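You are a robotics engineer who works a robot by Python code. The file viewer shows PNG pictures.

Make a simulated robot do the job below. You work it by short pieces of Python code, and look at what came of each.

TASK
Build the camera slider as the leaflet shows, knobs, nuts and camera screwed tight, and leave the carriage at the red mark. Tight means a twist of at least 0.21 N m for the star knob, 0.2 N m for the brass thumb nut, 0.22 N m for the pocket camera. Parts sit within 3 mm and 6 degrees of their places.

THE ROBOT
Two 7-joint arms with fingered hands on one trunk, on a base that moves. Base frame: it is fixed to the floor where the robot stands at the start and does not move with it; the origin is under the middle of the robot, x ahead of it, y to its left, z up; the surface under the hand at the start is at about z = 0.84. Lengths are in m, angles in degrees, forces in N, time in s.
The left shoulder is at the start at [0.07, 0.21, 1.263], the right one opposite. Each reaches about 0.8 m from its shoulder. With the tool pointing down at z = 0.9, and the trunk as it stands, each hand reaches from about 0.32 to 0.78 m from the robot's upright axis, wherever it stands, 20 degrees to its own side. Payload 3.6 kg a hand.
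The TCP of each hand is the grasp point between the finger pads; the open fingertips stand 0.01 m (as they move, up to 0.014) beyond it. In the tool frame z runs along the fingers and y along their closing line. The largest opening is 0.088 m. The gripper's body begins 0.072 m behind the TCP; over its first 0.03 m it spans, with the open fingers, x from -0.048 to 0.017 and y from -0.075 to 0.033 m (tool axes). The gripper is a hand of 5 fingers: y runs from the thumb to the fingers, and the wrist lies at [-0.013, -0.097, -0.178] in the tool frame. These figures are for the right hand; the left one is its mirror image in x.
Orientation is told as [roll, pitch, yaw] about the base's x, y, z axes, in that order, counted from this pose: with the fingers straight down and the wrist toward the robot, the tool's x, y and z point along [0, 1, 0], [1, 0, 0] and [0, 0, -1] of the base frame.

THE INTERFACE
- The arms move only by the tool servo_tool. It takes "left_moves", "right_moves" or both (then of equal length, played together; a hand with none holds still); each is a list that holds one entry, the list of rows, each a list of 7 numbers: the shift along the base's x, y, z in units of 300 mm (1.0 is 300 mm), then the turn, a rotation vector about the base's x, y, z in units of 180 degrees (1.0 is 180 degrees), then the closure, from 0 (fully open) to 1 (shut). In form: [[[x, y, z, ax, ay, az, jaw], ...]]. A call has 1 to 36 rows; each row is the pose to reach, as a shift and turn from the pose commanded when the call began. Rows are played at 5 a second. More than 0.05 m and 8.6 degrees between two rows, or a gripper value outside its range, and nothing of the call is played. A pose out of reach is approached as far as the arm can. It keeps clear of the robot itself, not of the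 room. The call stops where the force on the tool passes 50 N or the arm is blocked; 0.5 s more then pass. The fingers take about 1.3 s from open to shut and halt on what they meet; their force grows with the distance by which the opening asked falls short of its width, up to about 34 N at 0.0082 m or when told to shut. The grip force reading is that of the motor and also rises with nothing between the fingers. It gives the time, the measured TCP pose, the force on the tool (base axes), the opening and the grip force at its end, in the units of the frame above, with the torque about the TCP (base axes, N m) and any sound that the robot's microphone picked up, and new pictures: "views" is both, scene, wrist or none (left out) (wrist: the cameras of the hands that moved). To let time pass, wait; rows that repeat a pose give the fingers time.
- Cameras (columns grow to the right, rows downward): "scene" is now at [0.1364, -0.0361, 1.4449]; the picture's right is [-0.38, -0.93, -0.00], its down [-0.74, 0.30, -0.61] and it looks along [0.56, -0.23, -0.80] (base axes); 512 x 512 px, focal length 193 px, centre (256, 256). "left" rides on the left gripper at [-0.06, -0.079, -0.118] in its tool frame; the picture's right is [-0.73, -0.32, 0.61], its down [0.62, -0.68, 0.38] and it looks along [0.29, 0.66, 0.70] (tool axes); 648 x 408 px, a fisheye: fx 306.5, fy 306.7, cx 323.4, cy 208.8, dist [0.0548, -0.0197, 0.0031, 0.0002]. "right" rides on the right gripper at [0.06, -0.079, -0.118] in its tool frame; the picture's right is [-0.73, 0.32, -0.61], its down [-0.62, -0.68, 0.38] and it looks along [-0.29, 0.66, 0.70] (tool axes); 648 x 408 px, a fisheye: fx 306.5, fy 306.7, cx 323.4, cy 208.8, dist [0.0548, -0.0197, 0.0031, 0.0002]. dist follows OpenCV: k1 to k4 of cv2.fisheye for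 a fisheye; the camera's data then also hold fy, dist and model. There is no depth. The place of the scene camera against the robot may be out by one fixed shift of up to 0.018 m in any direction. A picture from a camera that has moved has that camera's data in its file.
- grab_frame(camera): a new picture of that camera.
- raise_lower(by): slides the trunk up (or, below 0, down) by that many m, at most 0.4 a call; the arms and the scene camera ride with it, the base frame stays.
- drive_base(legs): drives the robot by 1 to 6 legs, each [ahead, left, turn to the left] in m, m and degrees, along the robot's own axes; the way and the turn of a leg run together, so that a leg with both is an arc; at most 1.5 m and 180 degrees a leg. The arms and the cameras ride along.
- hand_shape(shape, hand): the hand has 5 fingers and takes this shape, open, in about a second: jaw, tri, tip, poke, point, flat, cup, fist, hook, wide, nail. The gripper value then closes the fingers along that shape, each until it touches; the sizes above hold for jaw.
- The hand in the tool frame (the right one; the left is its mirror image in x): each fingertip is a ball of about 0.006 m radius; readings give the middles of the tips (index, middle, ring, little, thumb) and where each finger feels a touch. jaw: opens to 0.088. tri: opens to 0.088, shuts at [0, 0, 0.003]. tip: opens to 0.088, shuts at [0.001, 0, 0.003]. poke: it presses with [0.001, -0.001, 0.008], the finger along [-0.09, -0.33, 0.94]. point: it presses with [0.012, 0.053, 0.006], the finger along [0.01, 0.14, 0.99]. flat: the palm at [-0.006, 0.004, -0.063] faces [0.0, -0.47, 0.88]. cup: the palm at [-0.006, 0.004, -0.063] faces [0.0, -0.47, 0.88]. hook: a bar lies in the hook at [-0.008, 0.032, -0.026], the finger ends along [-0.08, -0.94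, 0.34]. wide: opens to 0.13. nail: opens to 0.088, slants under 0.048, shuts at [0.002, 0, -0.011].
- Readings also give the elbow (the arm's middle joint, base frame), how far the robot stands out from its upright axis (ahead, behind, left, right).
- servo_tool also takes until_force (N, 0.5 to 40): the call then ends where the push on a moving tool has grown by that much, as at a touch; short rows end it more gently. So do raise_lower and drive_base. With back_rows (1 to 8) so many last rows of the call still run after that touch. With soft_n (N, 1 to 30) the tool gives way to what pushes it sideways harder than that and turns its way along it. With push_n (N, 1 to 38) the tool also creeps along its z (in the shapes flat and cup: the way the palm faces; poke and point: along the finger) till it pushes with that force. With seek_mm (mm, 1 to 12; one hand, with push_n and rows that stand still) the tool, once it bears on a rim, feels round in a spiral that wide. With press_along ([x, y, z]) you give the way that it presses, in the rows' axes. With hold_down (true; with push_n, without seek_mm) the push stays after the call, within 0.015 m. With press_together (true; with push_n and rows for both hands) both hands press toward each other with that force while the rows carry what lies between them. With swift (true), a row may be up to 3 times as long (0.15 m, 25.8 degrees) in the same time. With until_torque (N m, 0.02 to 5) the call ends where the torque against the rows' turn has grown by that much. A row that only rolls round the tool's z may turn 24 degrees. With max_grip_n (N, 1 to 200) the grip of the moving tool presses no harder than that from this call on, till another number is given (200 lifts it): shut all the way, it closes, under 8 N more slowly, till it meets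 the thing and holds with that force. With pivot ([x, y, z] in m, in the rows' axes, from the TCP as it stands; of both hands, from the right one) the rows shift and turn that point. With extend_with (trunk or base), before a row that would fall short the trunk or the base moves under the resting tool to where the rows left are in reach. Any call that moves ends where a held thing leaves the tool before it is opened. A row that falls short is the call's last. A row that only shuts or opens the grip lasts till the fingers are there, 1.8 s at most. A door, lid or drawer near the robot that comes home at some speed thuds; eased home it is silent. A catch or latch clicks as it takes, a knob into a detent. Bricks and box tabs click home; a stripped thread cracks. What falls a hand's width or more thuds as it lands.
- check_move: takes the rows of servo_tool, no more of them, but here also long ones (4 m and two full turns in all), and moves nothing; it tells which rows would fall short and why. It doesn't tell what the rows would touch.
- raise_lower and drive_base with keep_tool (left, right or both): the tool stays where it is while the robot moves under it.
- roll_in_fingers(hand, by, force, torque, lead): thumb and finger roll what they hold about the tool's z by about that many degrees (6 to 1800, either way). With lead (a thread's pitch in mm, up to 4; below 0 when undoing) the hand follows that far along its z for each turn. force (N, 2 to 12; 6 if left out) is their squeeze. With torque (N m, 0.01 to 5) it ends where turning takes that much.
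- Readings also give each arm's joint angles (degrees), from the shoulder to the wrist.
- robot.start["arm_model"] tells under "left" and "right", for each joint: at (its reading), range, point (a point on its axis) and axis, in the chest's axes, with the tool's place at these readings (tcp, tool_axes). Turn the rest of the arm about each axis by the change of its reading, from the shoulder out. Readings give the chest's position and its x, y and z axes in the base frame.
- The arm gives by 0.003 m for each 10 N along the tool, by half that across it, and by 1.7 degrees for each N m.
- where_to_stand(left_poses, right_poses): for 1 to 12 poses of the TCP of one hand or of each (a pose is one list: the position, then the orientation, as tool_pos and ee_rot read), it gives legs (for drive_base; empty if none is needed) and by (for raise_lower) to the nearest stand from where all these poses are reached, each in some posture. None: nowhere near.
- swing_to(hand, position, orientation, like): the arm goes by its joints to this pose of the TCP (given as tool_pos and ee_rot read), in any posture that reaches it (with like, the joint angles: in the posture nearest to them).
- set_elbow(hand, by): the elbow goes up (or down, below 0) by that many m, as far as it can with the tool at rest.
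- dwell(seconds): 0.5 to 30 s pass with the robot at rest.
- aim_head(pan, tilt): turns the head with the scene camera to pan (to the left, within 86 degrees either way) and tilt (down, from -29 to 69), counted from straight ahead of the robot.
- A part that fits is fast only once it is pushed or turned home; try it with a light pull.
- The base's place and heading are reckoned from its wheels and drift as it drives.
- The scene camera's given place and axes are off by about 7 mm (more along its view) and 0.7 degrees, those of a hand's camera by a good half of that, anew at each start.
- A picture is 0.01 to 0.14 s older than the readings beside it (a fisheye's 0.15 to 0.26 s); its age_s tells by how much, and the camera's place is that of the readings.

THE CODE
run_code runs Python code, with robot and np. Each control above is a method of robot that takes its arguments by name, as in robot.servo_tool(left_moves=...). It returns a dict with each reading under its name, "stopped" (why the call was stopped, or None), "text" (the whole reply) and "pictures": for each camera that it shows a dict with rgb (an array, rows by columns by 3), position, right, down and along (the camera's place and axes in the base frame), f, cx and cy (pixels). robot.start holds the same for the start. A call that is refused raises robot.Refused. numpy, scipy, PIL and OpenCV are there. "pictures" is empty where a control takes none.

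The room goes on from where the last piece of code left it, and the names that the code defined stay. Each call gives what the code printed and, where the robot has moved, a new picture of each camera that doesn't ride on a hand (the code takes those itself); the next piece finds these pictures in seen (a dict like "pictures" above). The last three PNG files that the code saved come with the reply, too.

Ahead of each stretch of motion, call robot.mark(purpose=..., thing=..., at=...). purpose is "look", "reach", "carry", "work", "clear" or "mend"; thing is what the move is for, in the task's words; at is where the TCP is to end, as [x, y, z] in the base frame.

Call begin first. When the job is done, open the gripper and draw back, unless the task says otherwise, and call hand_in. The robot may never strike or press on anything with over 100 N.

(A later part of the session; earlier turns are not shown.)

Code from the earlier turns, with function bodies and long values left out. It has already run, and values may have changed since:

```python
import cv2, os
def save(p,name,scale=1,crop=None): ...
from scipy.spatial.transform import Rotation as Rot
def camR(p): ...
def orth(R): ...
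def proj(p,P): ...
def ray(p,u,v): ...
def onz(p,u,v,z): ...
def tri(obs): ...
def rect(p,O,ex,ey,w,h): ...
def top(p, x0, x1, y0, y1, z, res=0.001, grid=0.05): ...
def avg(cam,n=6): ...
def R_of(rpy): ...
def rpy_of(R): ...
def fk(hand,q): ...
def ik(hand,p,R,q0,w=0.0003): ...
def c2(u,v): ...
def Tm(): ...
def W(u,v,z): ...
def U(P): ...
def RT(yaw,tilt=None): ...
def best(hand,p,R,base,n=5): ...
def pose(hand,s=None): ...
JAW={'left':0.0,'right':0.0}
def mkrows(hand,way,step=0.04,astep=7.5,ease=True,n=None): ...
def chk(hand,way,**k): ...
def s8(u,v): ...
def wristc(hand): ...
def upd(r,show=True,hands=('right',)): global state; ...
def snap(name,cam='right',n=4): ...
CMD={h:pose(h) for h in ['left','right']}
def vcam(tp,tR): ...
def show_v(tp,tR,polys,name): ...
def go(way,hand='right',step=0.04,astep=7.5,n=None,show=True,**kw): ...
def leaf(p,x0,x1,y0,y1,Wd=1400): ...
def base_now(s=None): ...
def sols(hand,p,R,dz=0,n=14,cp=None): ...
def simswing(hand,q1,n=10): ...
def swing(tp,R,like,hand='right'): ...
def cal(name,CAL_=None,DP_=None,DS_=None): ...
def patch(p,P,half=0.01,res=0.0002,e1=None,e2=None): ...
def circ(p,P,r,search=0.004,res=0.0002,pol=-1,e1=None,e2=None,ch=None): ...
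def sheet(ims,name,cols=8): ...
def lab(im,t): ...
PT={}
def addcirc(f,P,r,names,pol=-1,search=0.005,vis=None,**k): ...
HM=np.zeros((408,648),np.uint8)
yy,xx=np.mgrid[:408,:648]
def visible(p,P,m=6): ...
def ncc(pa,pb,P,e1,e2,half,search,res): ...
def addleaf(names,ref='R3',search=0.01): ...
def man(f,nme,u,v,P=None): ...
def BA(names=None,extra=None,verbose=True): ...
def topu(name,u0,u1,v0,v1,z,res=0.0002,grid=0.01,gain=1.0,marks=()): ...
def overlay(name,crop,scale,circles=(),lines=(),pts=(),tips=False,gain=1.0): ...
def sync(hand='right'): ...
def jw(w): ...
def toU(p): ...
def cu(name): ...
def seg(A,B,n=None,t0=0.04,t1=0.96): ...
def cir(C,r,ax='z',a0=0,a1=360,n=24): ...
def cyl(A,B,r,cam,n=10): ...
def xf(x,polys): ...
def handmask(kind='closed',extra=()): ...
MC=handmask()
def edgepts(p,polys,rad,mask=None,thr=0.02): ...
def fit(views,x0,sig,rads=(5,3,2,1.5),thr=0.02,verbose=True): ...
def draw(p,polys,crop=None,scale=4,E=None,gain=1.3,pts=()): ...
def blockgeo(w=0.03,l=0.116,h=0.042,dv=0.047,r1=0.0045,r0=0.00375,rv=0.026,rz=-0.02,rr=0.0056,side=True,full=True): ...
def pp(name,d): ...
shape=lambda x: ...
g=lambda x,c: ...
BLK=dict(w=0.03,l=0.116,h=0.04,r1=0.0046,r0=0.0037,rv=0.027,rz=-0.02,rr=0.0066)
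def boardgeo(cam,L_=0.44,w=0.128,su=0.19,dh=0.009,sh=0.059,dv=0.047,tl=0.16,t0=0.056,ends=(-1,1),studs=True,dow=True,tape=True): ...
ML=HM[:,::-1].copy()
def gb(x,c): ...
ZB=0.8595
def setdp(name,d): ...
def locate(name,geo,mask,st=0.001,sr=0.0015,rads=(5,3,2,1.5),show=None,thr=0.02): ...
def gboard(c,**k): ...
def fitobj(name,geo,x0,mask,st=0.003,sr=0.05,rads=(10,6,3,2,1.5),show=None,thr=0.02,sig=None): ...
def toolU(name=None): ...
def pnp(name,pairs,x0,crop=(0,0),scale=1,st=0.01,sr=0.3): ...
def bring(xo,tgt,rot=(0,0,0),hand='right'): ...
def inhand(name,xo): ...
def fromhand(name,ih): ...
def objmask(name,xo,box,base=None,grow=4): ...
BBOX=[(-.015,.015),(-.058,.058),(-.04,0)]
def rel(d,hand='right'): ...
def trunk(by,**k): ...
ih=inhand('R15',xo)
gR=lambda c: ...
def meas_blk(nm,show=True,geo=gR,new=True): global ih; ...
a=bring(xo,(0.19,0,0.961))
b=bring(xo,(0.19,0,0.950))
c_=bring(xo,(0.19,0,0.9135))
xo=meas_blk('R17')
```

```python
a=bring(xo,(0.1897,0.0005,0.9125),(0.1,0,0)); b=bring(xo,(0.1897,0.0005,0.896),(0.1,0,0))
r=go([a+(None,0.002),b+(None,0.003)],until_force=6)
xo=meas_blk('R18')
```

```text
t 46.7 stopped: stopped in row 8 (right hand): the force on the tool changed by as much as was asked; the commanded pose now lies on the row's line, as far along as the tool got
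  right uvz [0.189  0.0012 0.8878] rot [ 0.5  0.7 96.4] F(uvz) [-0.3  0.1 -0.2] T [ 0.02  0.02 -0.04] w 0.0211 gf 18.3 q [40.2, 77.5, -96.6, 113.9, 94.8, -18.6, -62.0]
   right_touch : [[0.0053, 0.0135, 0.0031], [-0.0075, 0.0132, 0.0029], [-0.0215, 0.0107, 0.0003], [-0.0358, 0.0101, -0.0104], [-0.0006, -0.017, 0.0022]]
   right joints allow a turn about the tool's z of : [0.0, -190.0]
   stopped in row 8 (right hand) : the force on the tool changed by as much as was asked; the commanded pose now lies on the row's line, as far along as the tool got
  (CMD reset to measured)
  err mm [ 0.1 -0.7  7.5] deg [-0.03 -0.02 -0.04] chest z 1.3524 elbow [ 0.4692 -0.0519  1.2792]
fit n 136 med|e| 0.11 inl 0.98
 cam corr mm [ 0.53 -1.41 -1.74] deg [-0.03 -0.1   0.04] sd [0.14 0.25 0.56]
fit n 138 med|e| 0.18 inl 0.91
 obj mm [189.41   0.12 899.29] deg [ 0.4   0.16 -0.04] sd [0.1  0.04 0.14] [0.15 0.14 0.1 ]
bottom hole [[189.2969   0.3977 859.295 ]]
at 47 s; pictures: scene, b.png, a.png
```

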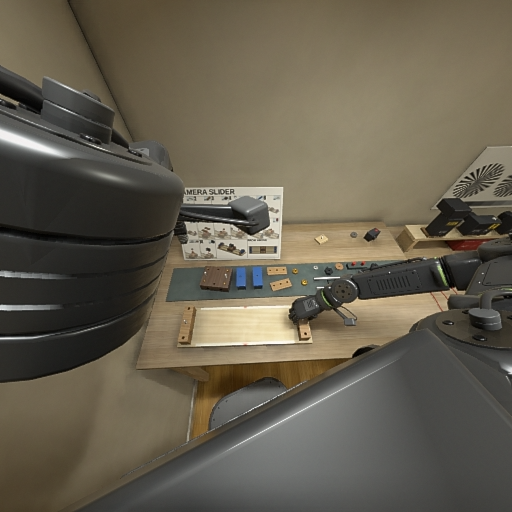

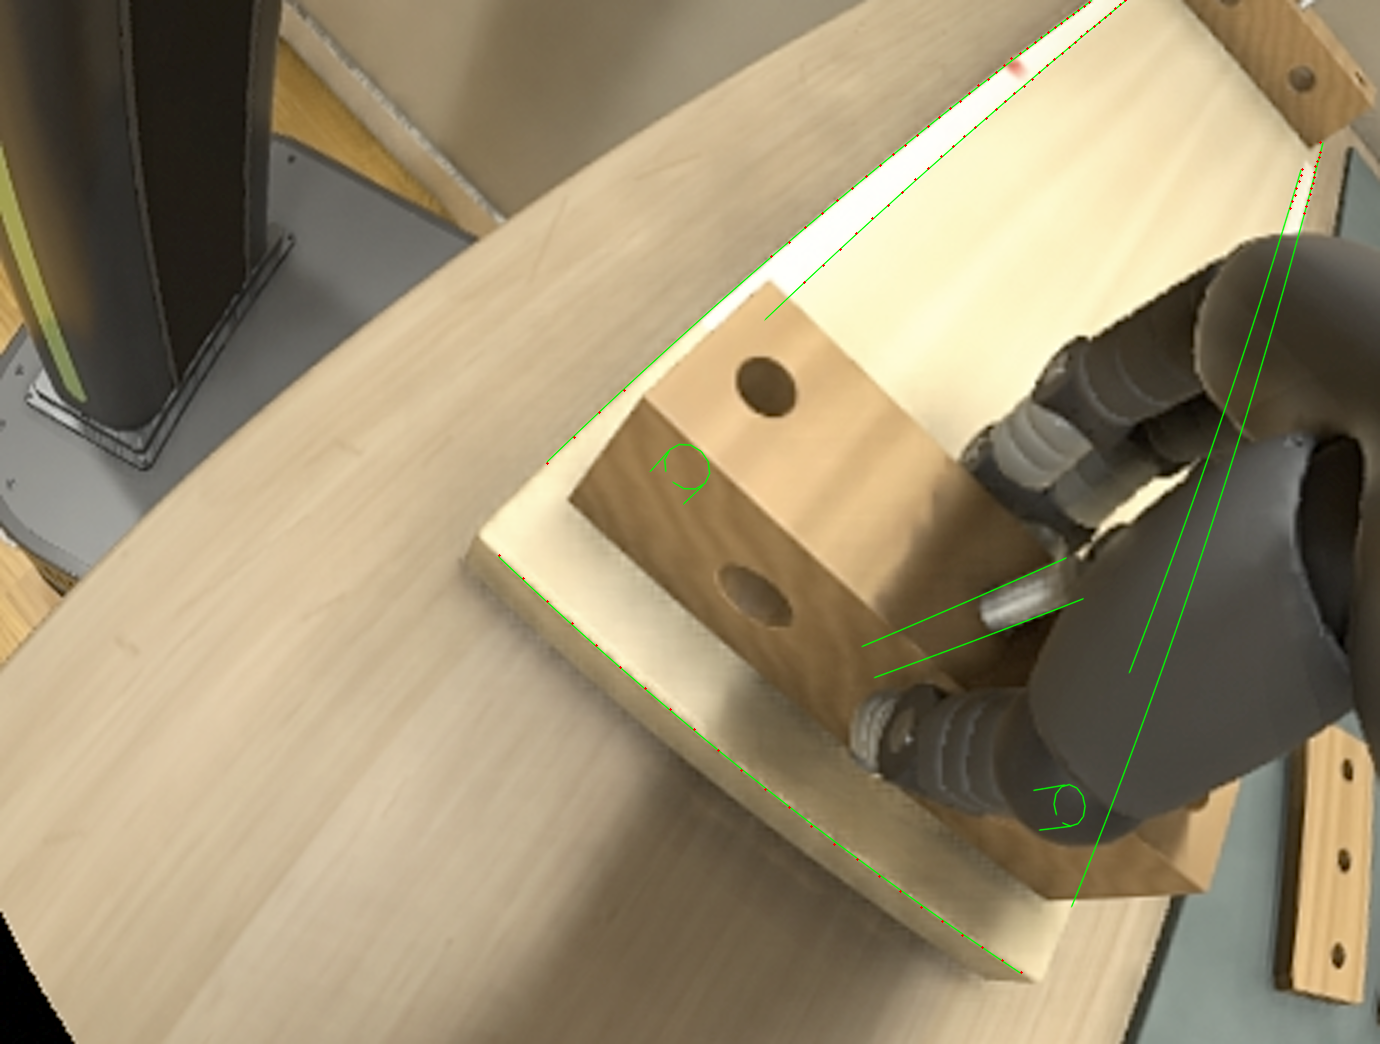

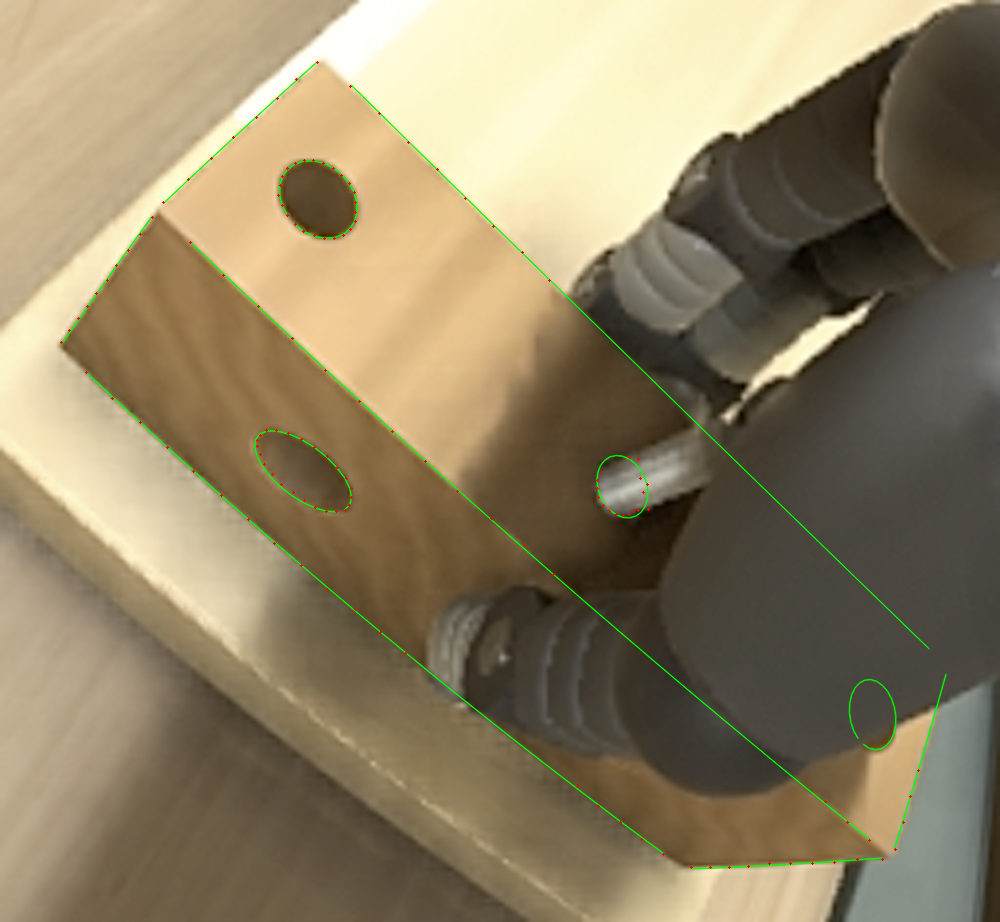

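```python
ims=[topu(n,-0.19,-0.02,0.11,0.26,0.8815,res=0.00025,gain=1.4) for n in ['R3','R5','L2','R2']]
sheet(ims,'a.png',2)
print(U(PT['Cn']),U(PT['Cf']))
```

```text
[-0.1173  0.1499  0.8818] [-0.1083  0.2154  0.8812]
at 47 s; pictures: a.png
```

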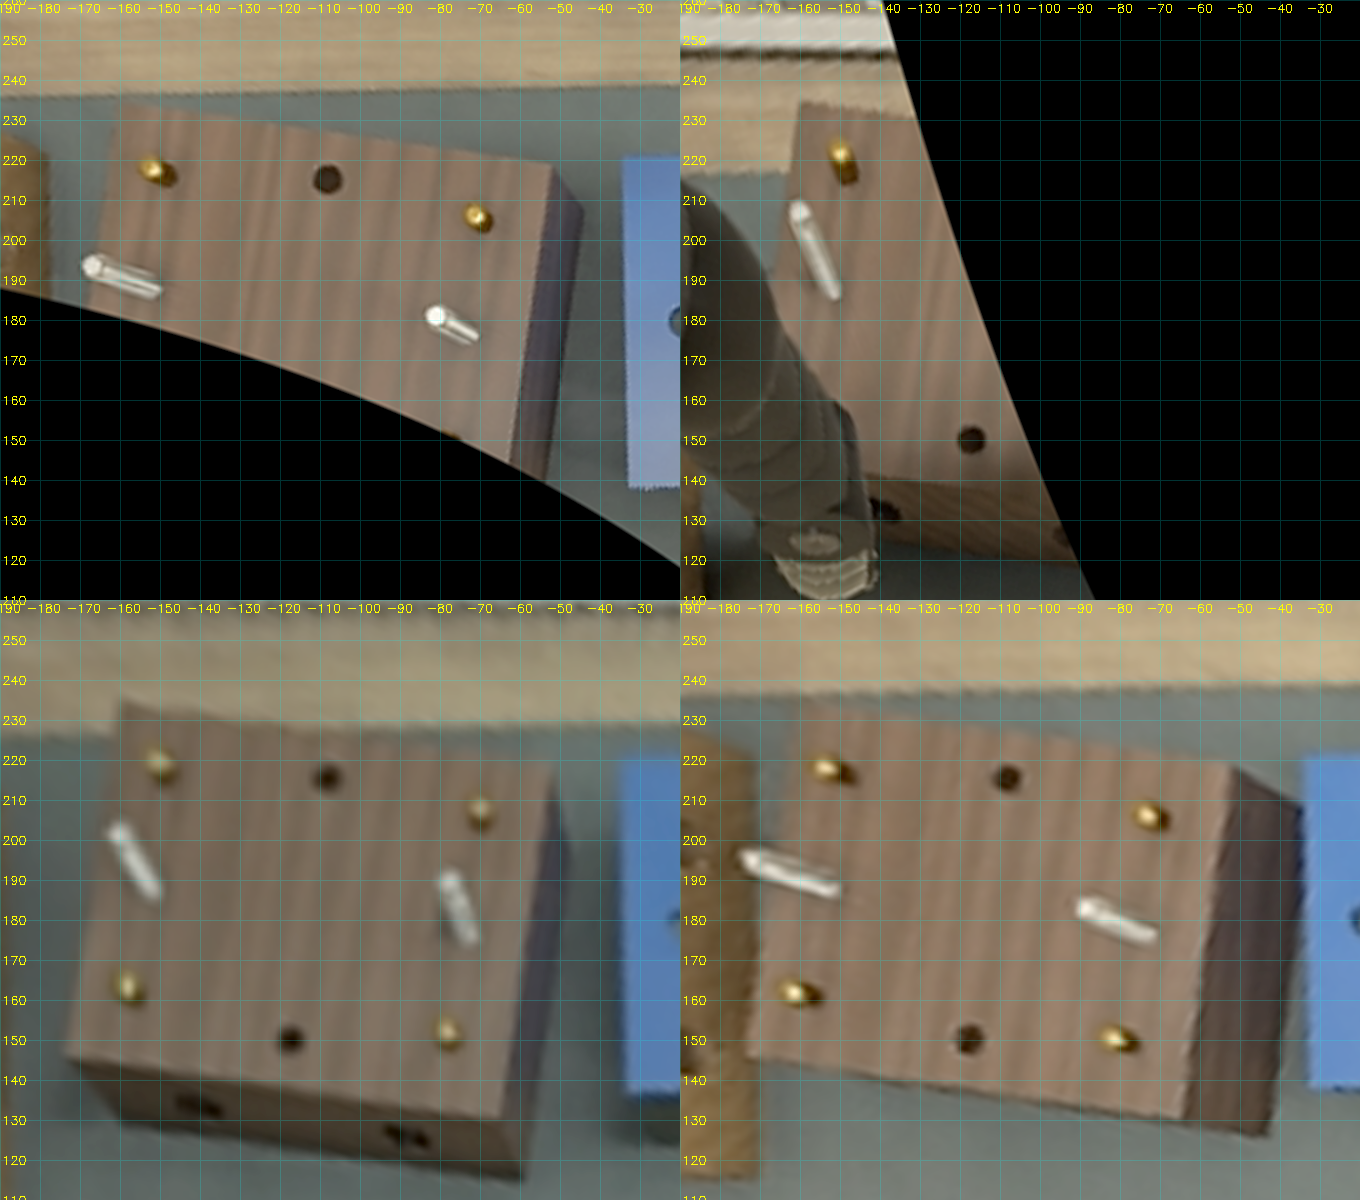

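```python
Cc=(U(PT['Cn'])+U(PT['Cf']))/2
tp=U(CMD['right'][0])
way=[(W(tp[0],tp[1],0.94),None,None,0.03),(W(-0.05,0.14,0.95),RT(15)),(W(Cc[0],Cc[1],0.92),RT(-5)),(W(Cc[0],Cc[1],0.868),)]
chk('right',way)
chk('right',way+[(W(Cc[0],Cc[1],0.93),),(W(0,0,0.92),RT(93)),(W(0,0,0.885),)],step=0.08,astep=15)
for o in sols('right',W(Cc[0],Cc[1],0.868),RT(-5)): print('   ',round(o[0]),o[1].round(),o[2])
```

```text
18 every row is in reach
right fingertips at the last pose, as now bent (base frame): [[0.673, -0.046, 0.864], [0.667, -0.058, 0.864], [0.66, -0.07, 0.867], [0.653, -0.081, 0.877], [0.638, -0.034, 0.864]]
20 every row is in reach
right fingertips at the last pose, as now bent (base frame): [[0.446, -0.066, 0.881], [0.459, -0.071, 0.881], [0.472, -0.077, 0.884], [0.484, -0.081, 0.894], [0.439, -0.103, 0.881]]
    15 [  66.    7. -115.   66. -145.   66.  -65.] [0.128  0.0521 1.2147]
    9 [ 19. -14. -19.  66. -36. -65.  55.] [ 0.0922 -0.1246  1.0825]
    7 [ 45.  10. -78.  66.   9. -74.  93.] [0.1569 0.0052 1.1393]
    4 [  18.  -19.  -10.   66.  137.   61. -130.] [ 0.0731 -0.1405  1.0872]
at 47 s; pictures: scene
```

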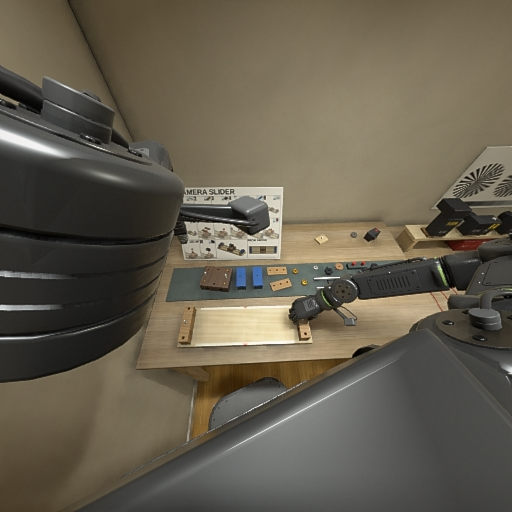

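```python
def shape_(s,hand='right'):
    r=robot.hand_shape(shape=s,hand=hand); upd(r,hands=(hand,)); JAW[hand]=0.0; print(r[hand+'_fingertips']); return r
robot.mark(purpose='clear',thing='second end block',at=list(W(tp[0],tp[1],0.94)))
shape_('wide')
robot.mark(purpose='reach',thing='carriage',at=list(W(Cc[0],Cc[1],0.868)))
r=go([(W(tp[0],tp[1],0.94),None,None,0.03),(W(-0.05,0.14,0.95),RT(15),0.1),(W(Cc[0],Cc[1],0.925),RT(-5),0.13,0.03)])
print(r['right_fingertips'])
snap('R19'); save(overlay('R19',(0,0,648,408),2,tips=True,gain=1.2),'a.png')
```

```text
t 47.6 stopped: None
  right uvz [0.1888 0.0011 0.8878] rot [ 0.5  0.7 96.4] F(uvz) [ 0.   0.  -0.5] T [-0.03 -0.    0.  ] w 0.1244 gf 0.0 q [40.2, 77.5, -96.6, 113.8, 94.8, -18.6, -62.1]
[[0.0047, 0.0669, -0.0106], [-0.0101, 0.0671, -0.0079], [-0.0229, 0.0675, -0.0104], [-0.0399, 0.0603, -0.0262], [-0.0003, -0.0679, -0.0095]]
t 51.6 stopped: None
  right uvz [-0.1155  0.181   0.9241] rot [-0.1 -0.1 -4.7] F(uvz) [ 0.1  0.  -0.9] T [-0.04 -0.01  0.01] w 0.1132 gf 0.0 q [55.0, 14.3, -86.9, 77.7, 19.9, -81.1, 98.7]
   right joints allow a turn about the tool's z of : [60.0, -70.0]
  err mm [-2.7 -1.7 -0.9] deg [ 0.09 -0.11  0.26] chest z 1.3536 elbow [0.1666 0.041  1.1826]
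[[0.0052, 0.0625, -0.0055], [-0.0089, 0.063, -0.0044], [-0.023, 0.063, -0.0083], [-0.0369, 0.0601, -0.0247], [0.0005, -0.0622, -0.0064]]
at 52 s; pictures: scene, a.png
```

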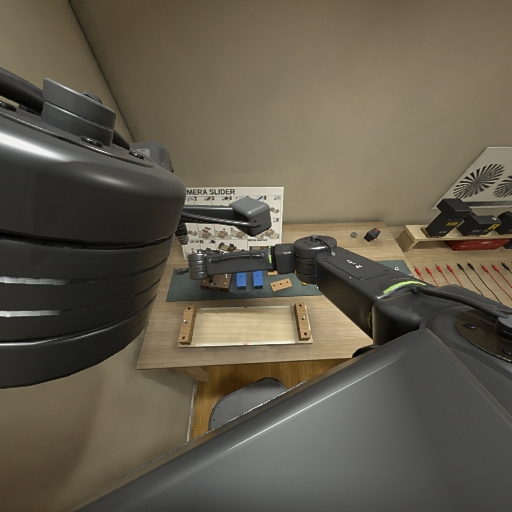

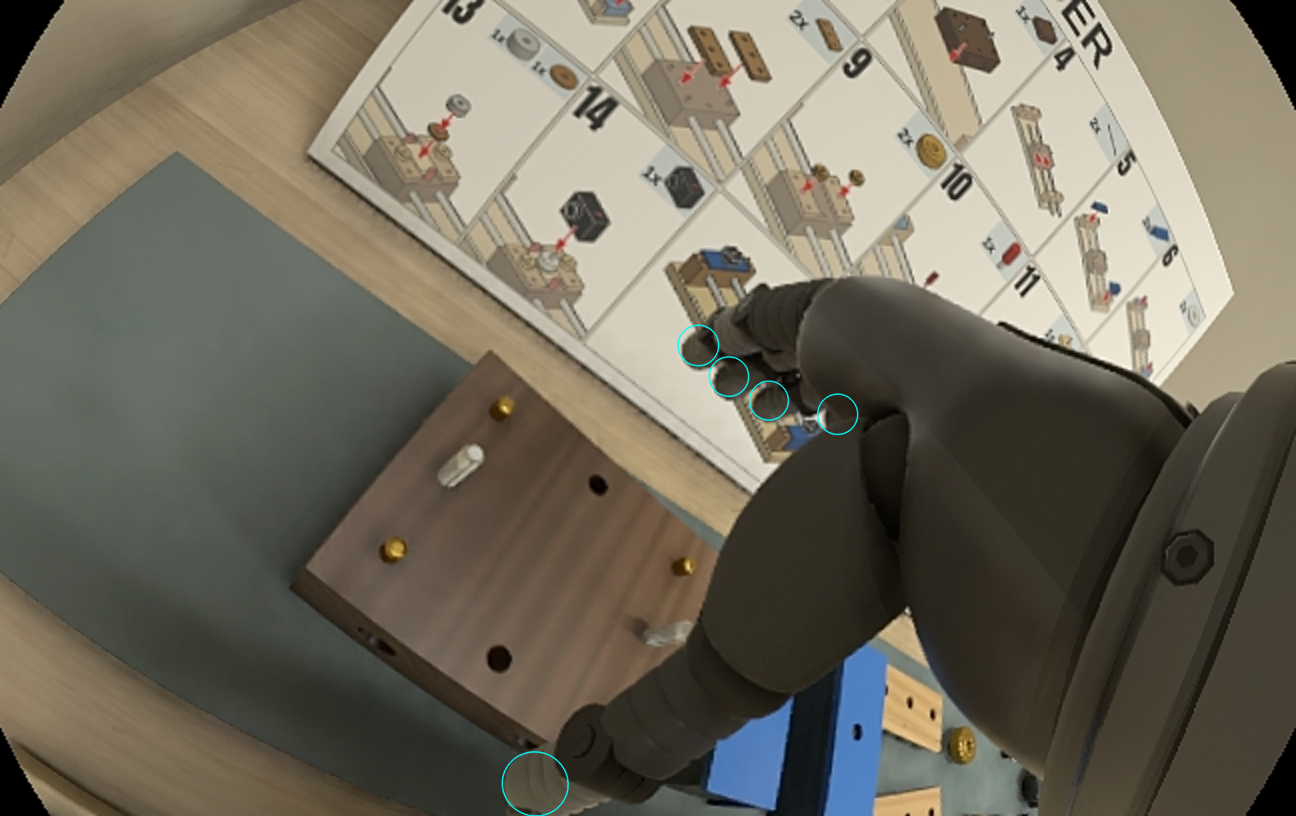

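```python
def cargeo(cam,a=0.045,b=0.055,h=0.037,hu=0.033,rh=0.0034,rv=0.027,rz=-0.018,rr=0.007,sh=0.021,studs=True,pins=True,holes=True,rods=True):
    # frame: u along the rods, origin top centre
    G=[seg((-a,-b,0),(a,-b,0),20),seg((-a,b,0),(a,b,0),20),seg((-a,-b,0),(-a,b,0),24),seg((a,-b,0),(a,b,0),24)]
    if holes: G+=[cir((s*hu,0,0),rh) for s in(-1,1)]
    cam=np.asarray(cam); fu=CARVIS[0]; fv=CARVIS[1]
    if fu:
        G+=[seg((fu*a,-b,-h),(fu*a,b,-h),24)]+[seg((fu*a,s*b,0),(fu*a,s*b,-h),8) for s in(-1,1)]
        if rods: G+=[cir((fu*a,s*rv,rz),rr,'u') for s in(-1,1)]
    if fv: G+=[seg((-a,fv*b,-h),(a,fv*b,-h),20)]+[seg((s*a,fv*b,0),(s*a,fv*b,-h),8) for s in(-1,1) if s!=fu]
    if studs:
        for s in(-1,1): G+=cyl((0,s*0.04,0),(0,s*0.04,sh),0.003,cam,8)
    return G
def mkcar(vis):
    def g(x,c):
        global CARVIS; CARVIS=vis
        R=Rot.from_rotvec(x[:6][3:]).as_matrix()
        return xf(x[:6],cargeo(R.T@(c-x[:3]),a=x[6],b=x[7],h=x[8],hu=x[9],rh=x[10],rv=x[11],rz=x[12],rr=x[13]))
    return g
MW=np.zeros((408,648),np.uint8); cv2.fillPoly(MW,[np.array([(648,170),(590,195),(500,152),(430,130),(350,140),(333,175),(380,220),(355,250),(345,315),(275,350),(245,385),(255,408),(648,408)])],1); MW[np.hypot(xx-323.4,yy-208.8)>350]=1
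M5=handmask(extra=[[(268,305),(345,290),(360,360),(268,350)]])
names=['R19','R5','R3','R2','R4','L2']; masks=[MW,M5,HM,HM,HM,ML]; viss=[(1,0),(1,0),(0,1),(0,1),(1,1),(1,1)]
x0=[Cc[0],Cc[1],0.8815,0,0,np.radians(-97.8),0.045,0.055,0.037,0.033,0.0034,0.027,-0.018,0.007]+[0]*(6*len(names))
sig=[0.001,0.001,0.001,1e-4,1e-4,0.01,0.001,0.001,0.002,0.001,0.0005,0.0005,0.002,0.001]+[0.0012]*3+[0.002]*3+([0.0005]*3+[0.001]*3)*5
V=[((lambda x,i=i,n=n:pp(n,x[14+6*i:20+6*i])),mkcar(v),m) for i,(n,m,v) in enumerate(zip(names,masks,viss))]
x,sd,E=fit(V,x0,sig,rads=(5,3,2,1.5),thr=0.012)
print((x[:14]*1000).round(2),np.degrees(x[5]),(sd[:14]*1000).round(2)); print(x[14:17]*1000)
xc=x
for i,nm in [(0,'a.png'),(4,'b.png'),(1,'c.png')]:
    pc=V[i][0](x); save(draw(pc,V[i][1](x,pc['position']),E=E[i],gain=1.8),nm)
```

```text
fit n 869 med|e| 0.18 inl 0.94
[ -112.77   182.67   881.39    -0.       0.   -1715.22    44.89    54.81    35.39    32.97     3.31    27.19   -17.28     6.03] -98.27505812308942 [0.33 0.34 0.46 0.1  0.1  1.11 0.07 0.08 0.23 0.08 0.04 0.12 0.26 0.1 ]
[-0.1699 -0.3835  0.0462]
at 52 s; pictures: a.png, b.png, c.png
```

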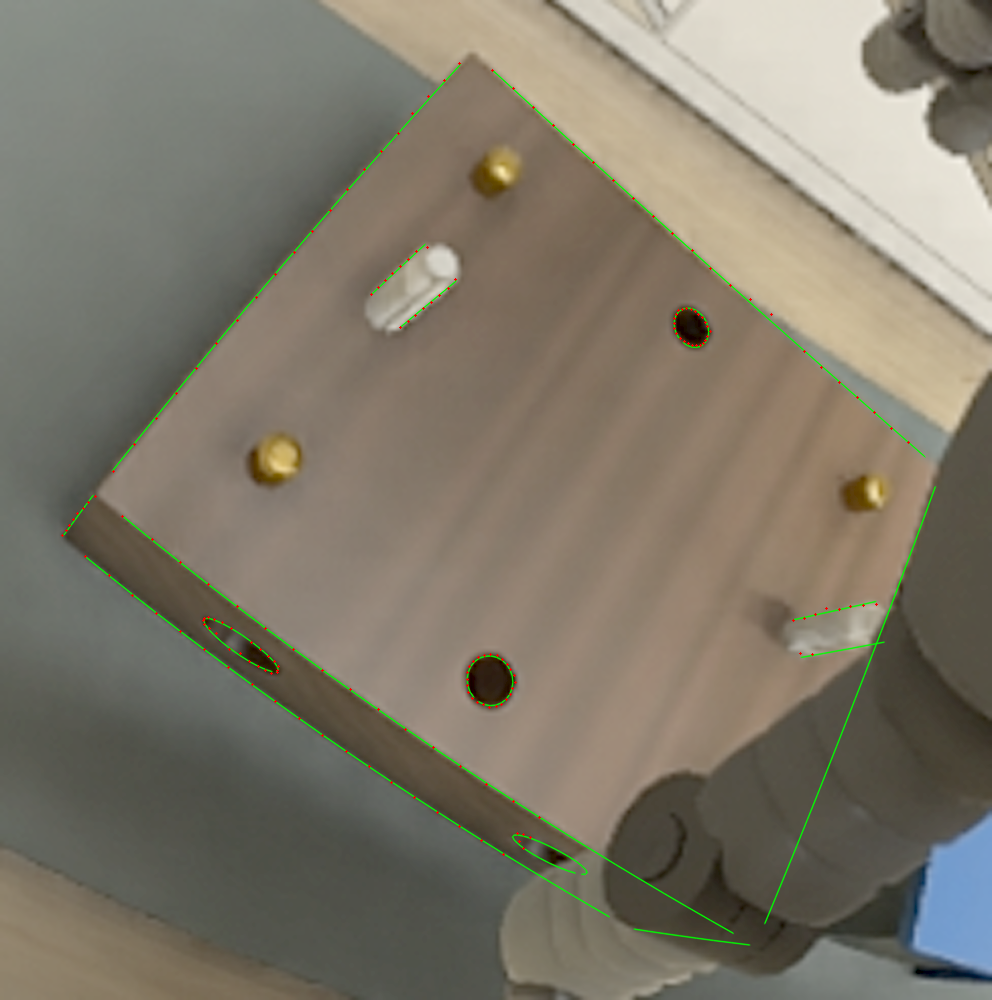

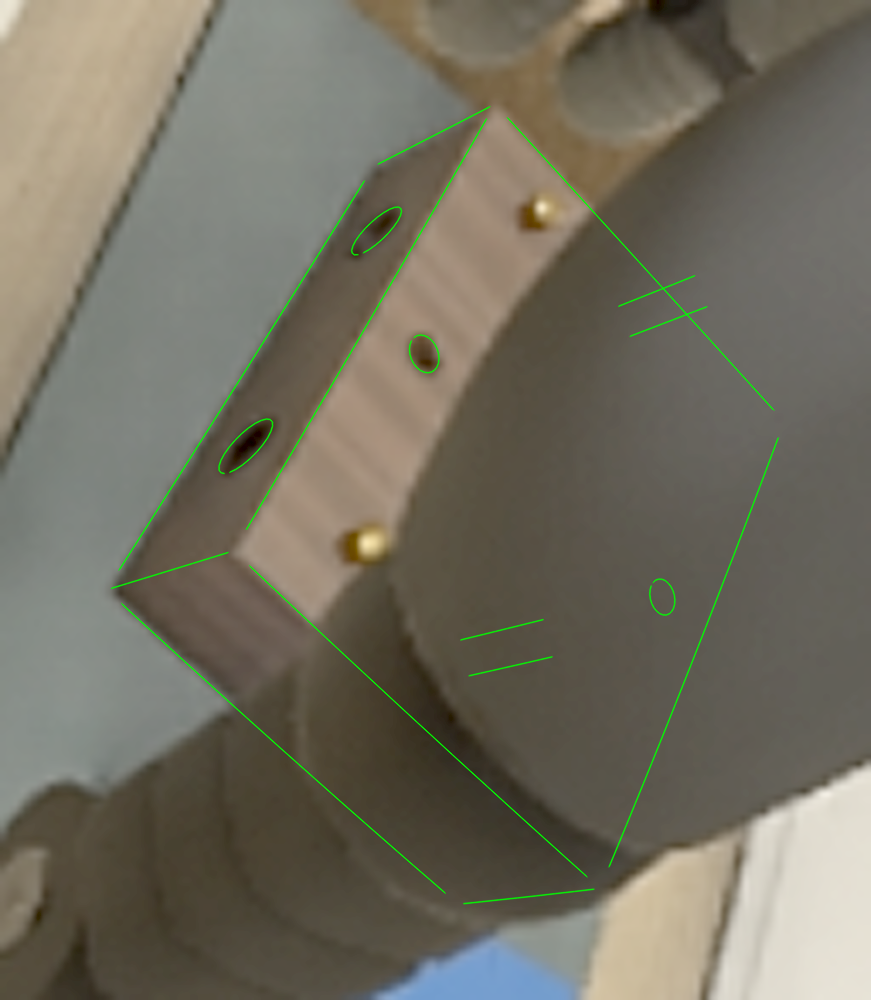

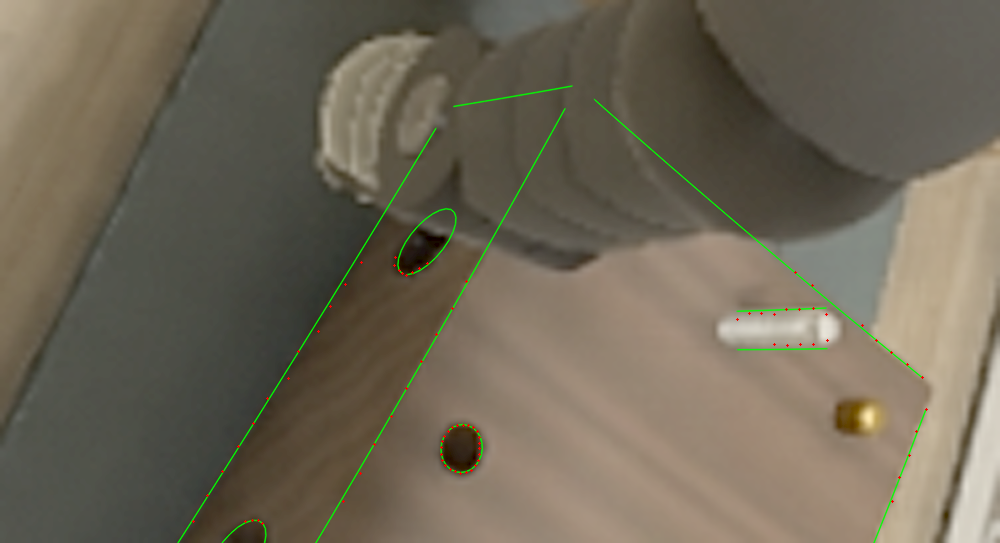

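```python
CAR=dict(a=0.045,b=0.055,h=0.0357,hu=0.033,rh=0.0033,rv=0.027,rz=-0.0173,rr=0.0063)
sync()
r=go([(W(-0.1128,0.1827,0.905),None,0.18,0.015),(W(-0.1128,0.1827,0.872),None,None,0.008)],until_force=4)
if r['stopped'] is None:
    r=go([(None,None,1.0)],max_grip_n=20); print(r['right_fingertips'])
snap('R20'); save(overlay('R20',(0,0,648,408),2,tips=True,gain=1.2),'a.png')
```

```text
t 54.8 stopped: None
  right uvz [-0.1109  0.1827  0.873 ] rot [ 0.  -0.2 -5.1] F(uvz) [0.3 0.1 0.2] T [-0.04 -0.03 -0.05] w 0.1068 gf 0.1 q [50.7, 11.1, -87.8, 67.6, 16.3, -73.7, 99.6]
   right joints allow a turn about the tool's z of : [50.0, -70.0]
  err mm [1.9 0.  1. ] deg [ 0.11  0.09 -0.4 ] chest z 1.3531 elbow [0.1574 0.0223 1.1588]
t 56.5 stopped: None
  right uvz [-0.1113  0.1825  0.8731] rot [ 0.  0. -5.] F(uvz) [ 0.2 -2.   3.6] T [-0.2   0.01  0.04] w 0.0841 gf 19.8 q [50.8, 11.2, -87.7, 67.8, 16.5, -73.7, 99.4]
   left_mean force : [0.06, -0.24, 0.1]
   right_mean force : [-0.08, 0.0, 0.66]
   right_touch : [[0.0062, 0.0465, -0.0074], [-0.0086, 0.046, 0.0033], [-0.0227, 0.0451, 0.0013], None, [0.0012, -0.0428, -0.0092]]
   right joints allow a turn about the tool's z of : [50.0, -70.0]
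  err mm [ 1.5 -0.2  1.1] deg [-0.09  0.11 -0.3 ] chest z 1.3526 elbow [0.1579 0.024  1.1596]
[[0.0046, 0.0509, 0.0001], [-0.0106, 0.0503, 0.003], [-0.0229, 0.0491, 0.0004], [-0.0361, 0.0447, -0.0138], [0.0014, -0.049, 0.0013]]
at 57 s; pictures: scene, a.png
```

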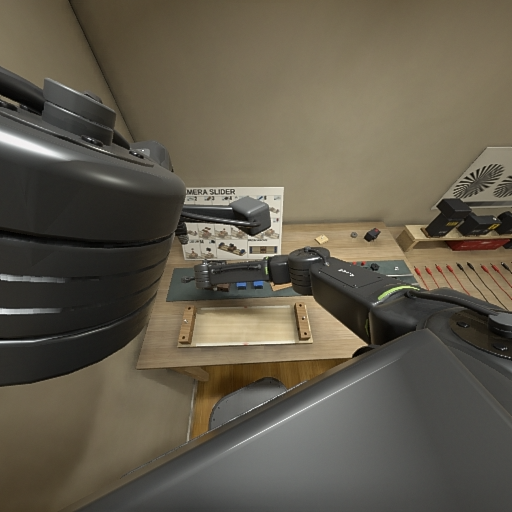

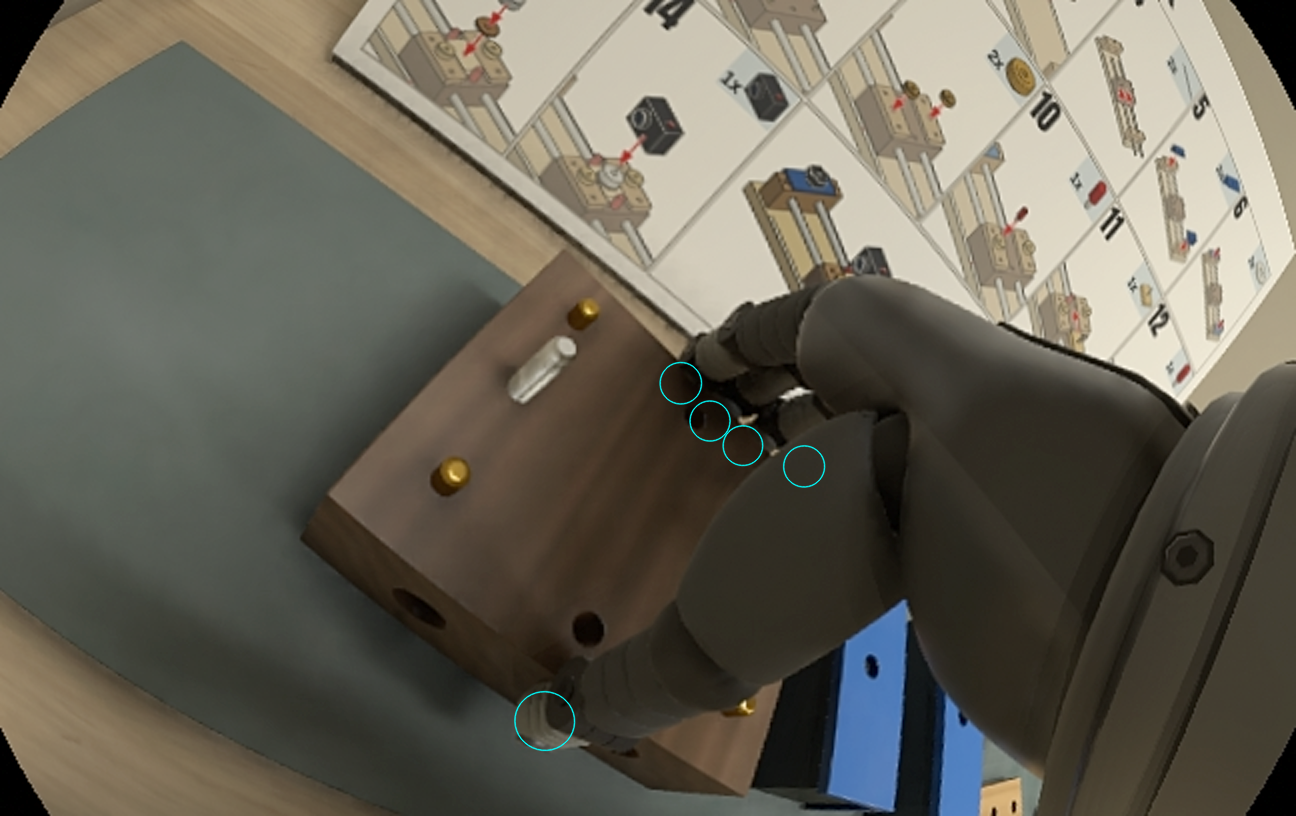

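```python
robot.mark(purpose='carry',thing='carriage',at=list(W(0,0,0.887)))
r=go([(rel((0,0,0.008)),None,None,0.004),(rel((0,0,0.03)),None,None,0.011)])
snap('R21')
def gcar(vis,**k):
    def g(c):
        global CARVIS; CARVIS=vis; return cargeo(c,**{**CAR,**k})
    return g
MW2=np.zeros((408,648),np.uint8); cv2.fillPoly(MW2,[np.array([(648,170),(590,195),(500,152),(430,130),(350,160),(335,178),(340,205),(385,228),(350,255),(337,300),(280,330),(252,355),(262,380),(320,380),(400,338),(450,300),(520,408),(648,408)])],1); MW2[np.hypot(xx-323.4,yy-208.8)>350]=1
xo=fitobj('R21',gcar((1,0)),np.r_[xc[:2],0.9105,0,0,xc[5]],MW2,rads=(12,8,5,3,2,1.5),show='a.png',thr=0.012)
```

```text
t 57.9 stopped: None
  right uvz [-0.1109  0.184   0.9031] rot [ 0.  0. -5.] F(uvz) [ 0.2 -1.1 -1.9] T [-0.03 -0.    0.03] w 0.0849 gf 20.1 q [53.6, 13.6, -87.8, 74.4, 18.8, -78.2, 99.5]
   right_touch : [[0.0066, 0.0474, -0.0081], [-0.0089, 0.0462, 0.003], [-0.0238, 0.0464, 0.0], None, [-0.0008, -0.0429, -0.0092]]
   right joints allow a turn about the tool's z of : [60.0, -70.0]
  err mm [1.9 1.3 1.1] deg [-0.09  0.11 -0.3 ] chest z 1.353 elbow [0.1665 0.0356 1.1731]
fit n 155 med|e| 0.20 inl 0.90
 obj mm [-113.18  185.44  910.67] deg [  0.33   1.27 -99.22] sd [0.04 0.05 0.1 ] [0.15 0.11 0.06]
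at 58 s; pictures: scene, a.png
```

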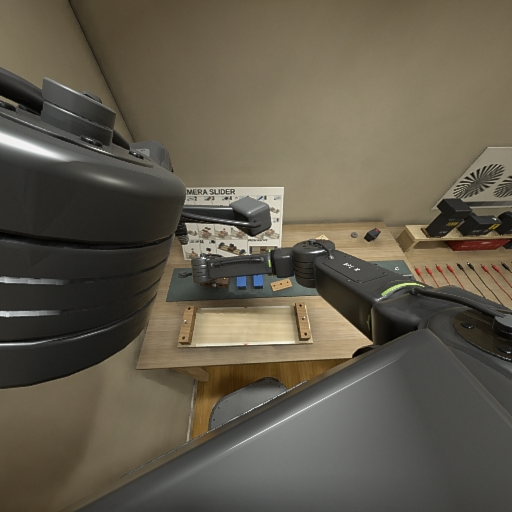

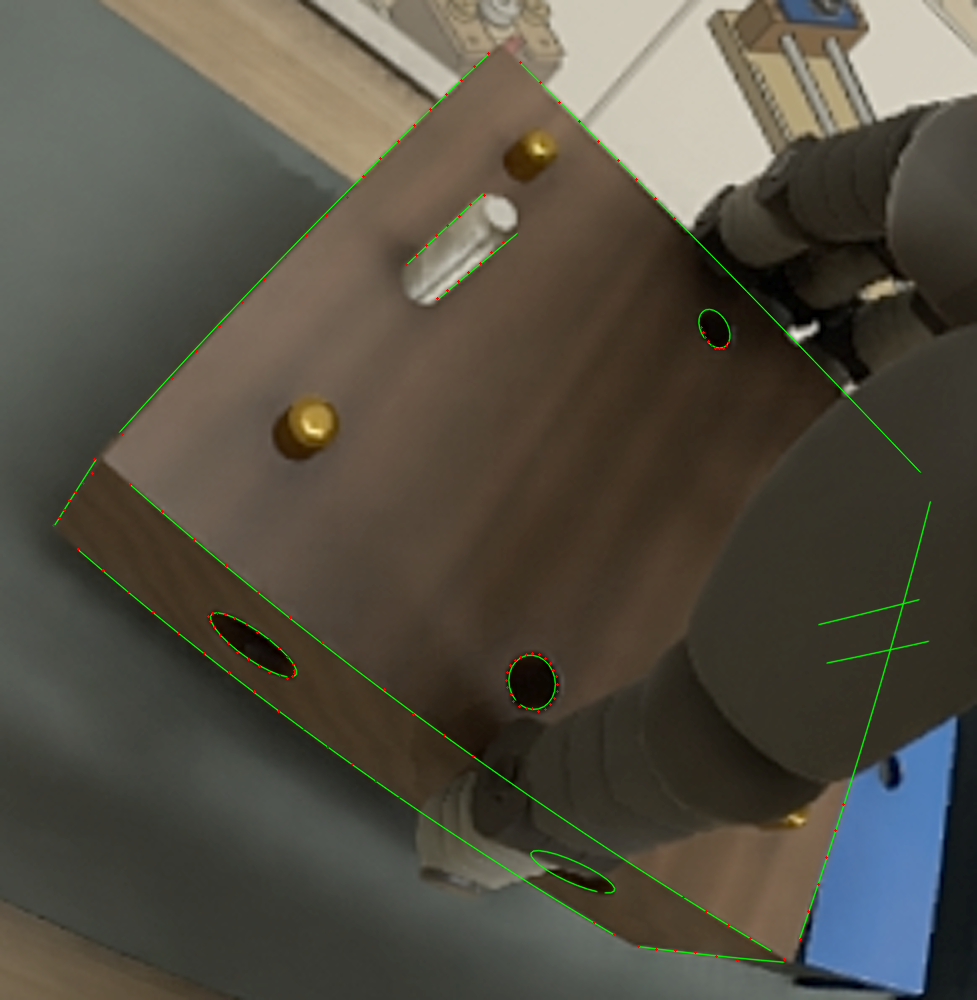

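```python
ih=inhand('R21',xo)
a=bring(xo,(0,0,0.915)); b=bring(xo,(0,0,0.901))
mid=(rel((0.01,-0.03,0.018)),RT(0))
r=go([mid+(None,0.02),a+(None,0.03),b+(None,0.01)])
snap('R22')
CBOX=[(-.045,.045),(-.055,.055),(-.036,0)]
def gblocks(c,ends=(-1,1)):
    G=[]
    for e in ends:
        g=[seg((-0.015,-0.058,0),(0.015,-0.058,0),8),seg((-0.015,-0.058,0),(-0.015,0.058,0),24),seg((0.015,-0.058,0),(0.015,0.058,0),24),cir((0,-0.047,0),0.0046),cir((0,0.047,0),0.0046)]
        s=1 if c[0]>e*0.19+0.02 else (-1 if c[0]<e*0.19-0.02 else 0)
        if s: g+=[seg((s*0.015,-0.058,-0.04),(s*0.015,0.058,-0.04),24),cir((s*0.015,-0.027,-0.02),0.0066,'u'),cir((s*0.015,0.027,-0.02),0.0066,'u')]
        G+=xf(np.array(XBL[e]),g)
    return G
XBL={-1:[-0.1903,-0.0002,ZB+0.04,0,0,0],1:[0.1895,0.0001,ZB+0.04,0,0,0]}
def gedges(c,u0=-0.17,u1=0.17):
    return [seg((u0,s*0.0645,ZB),(u1,s*0.0645,ZB),60) for s in(-1,1)]+[seg((max(u0,-0.16),s*0.0558,ZB),(min(u1,0.16),s*0.0558,ZB),40) for s in(-1,1)]+[seg((e*0.1605,s*0.0558,ZB),(e*0.1605,s*0.0645,ZB),4,0.25,0.75) for s in(-1,1) for e in(-1,1)]
gL=lambda c:gedges(c)+gblocks(c,(-1,))
xo=fromhand('R22',ih); locate('R22',gL,objmask('R22',xo,CBOX,MW2),show='b.png',rads=(8,5,3,2,1.5))
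xo=fitobj('R22',gcar((1,0)),fromhand('R22',ih),MW2,rads=(5,3,2,1.5),show='a.png',thr=0.012)
```

```text
t 61.9 stopped: None
  right uvz [0.0012 0.0031 0.8936] rot [-0.5  0.6 94.2] F(uvz) [-0.4  0.2 -2.3] T [0.02 0.01 0.03] w 0.085 gf 19.9 q [73.3, 41.8, -129.2, 112.6, 21.8, -19.5, 40.9]
   right_touch : [[0.0064, 0.0476, -0.0067], [-0.009, 0.0456, 0.0019], [-0.0231, 0.0455, 0.0001], None, [-0.0003, -0.044, -0.0071]]
   right joints allow a turn about the tool's z of : [70.0, -20.0]
  err mm [1.9 1.8 1.2] deg [-0.21  0.27 -0.32] chest z 1.354 elbow [0.3097 0.0713 1.2646]
fit n 199 med|e| 0.17 inl 0.93
 cam corr mm [ 1.79 -1.   -0.43] deg [ 0.01 -0.1   0.  ] sd [0.54 0.19 0.43]
fit n 153 med|e| 0.19 inl 0.85
 obj mm [  1.59  -2.14 900.64] deg [ 1.06 -0.05  0.41] sd [0.05 0.04 0.1 ] [0.14 0.09 0.06]
at 62 s; pictures: scene, b.png, a.png
```

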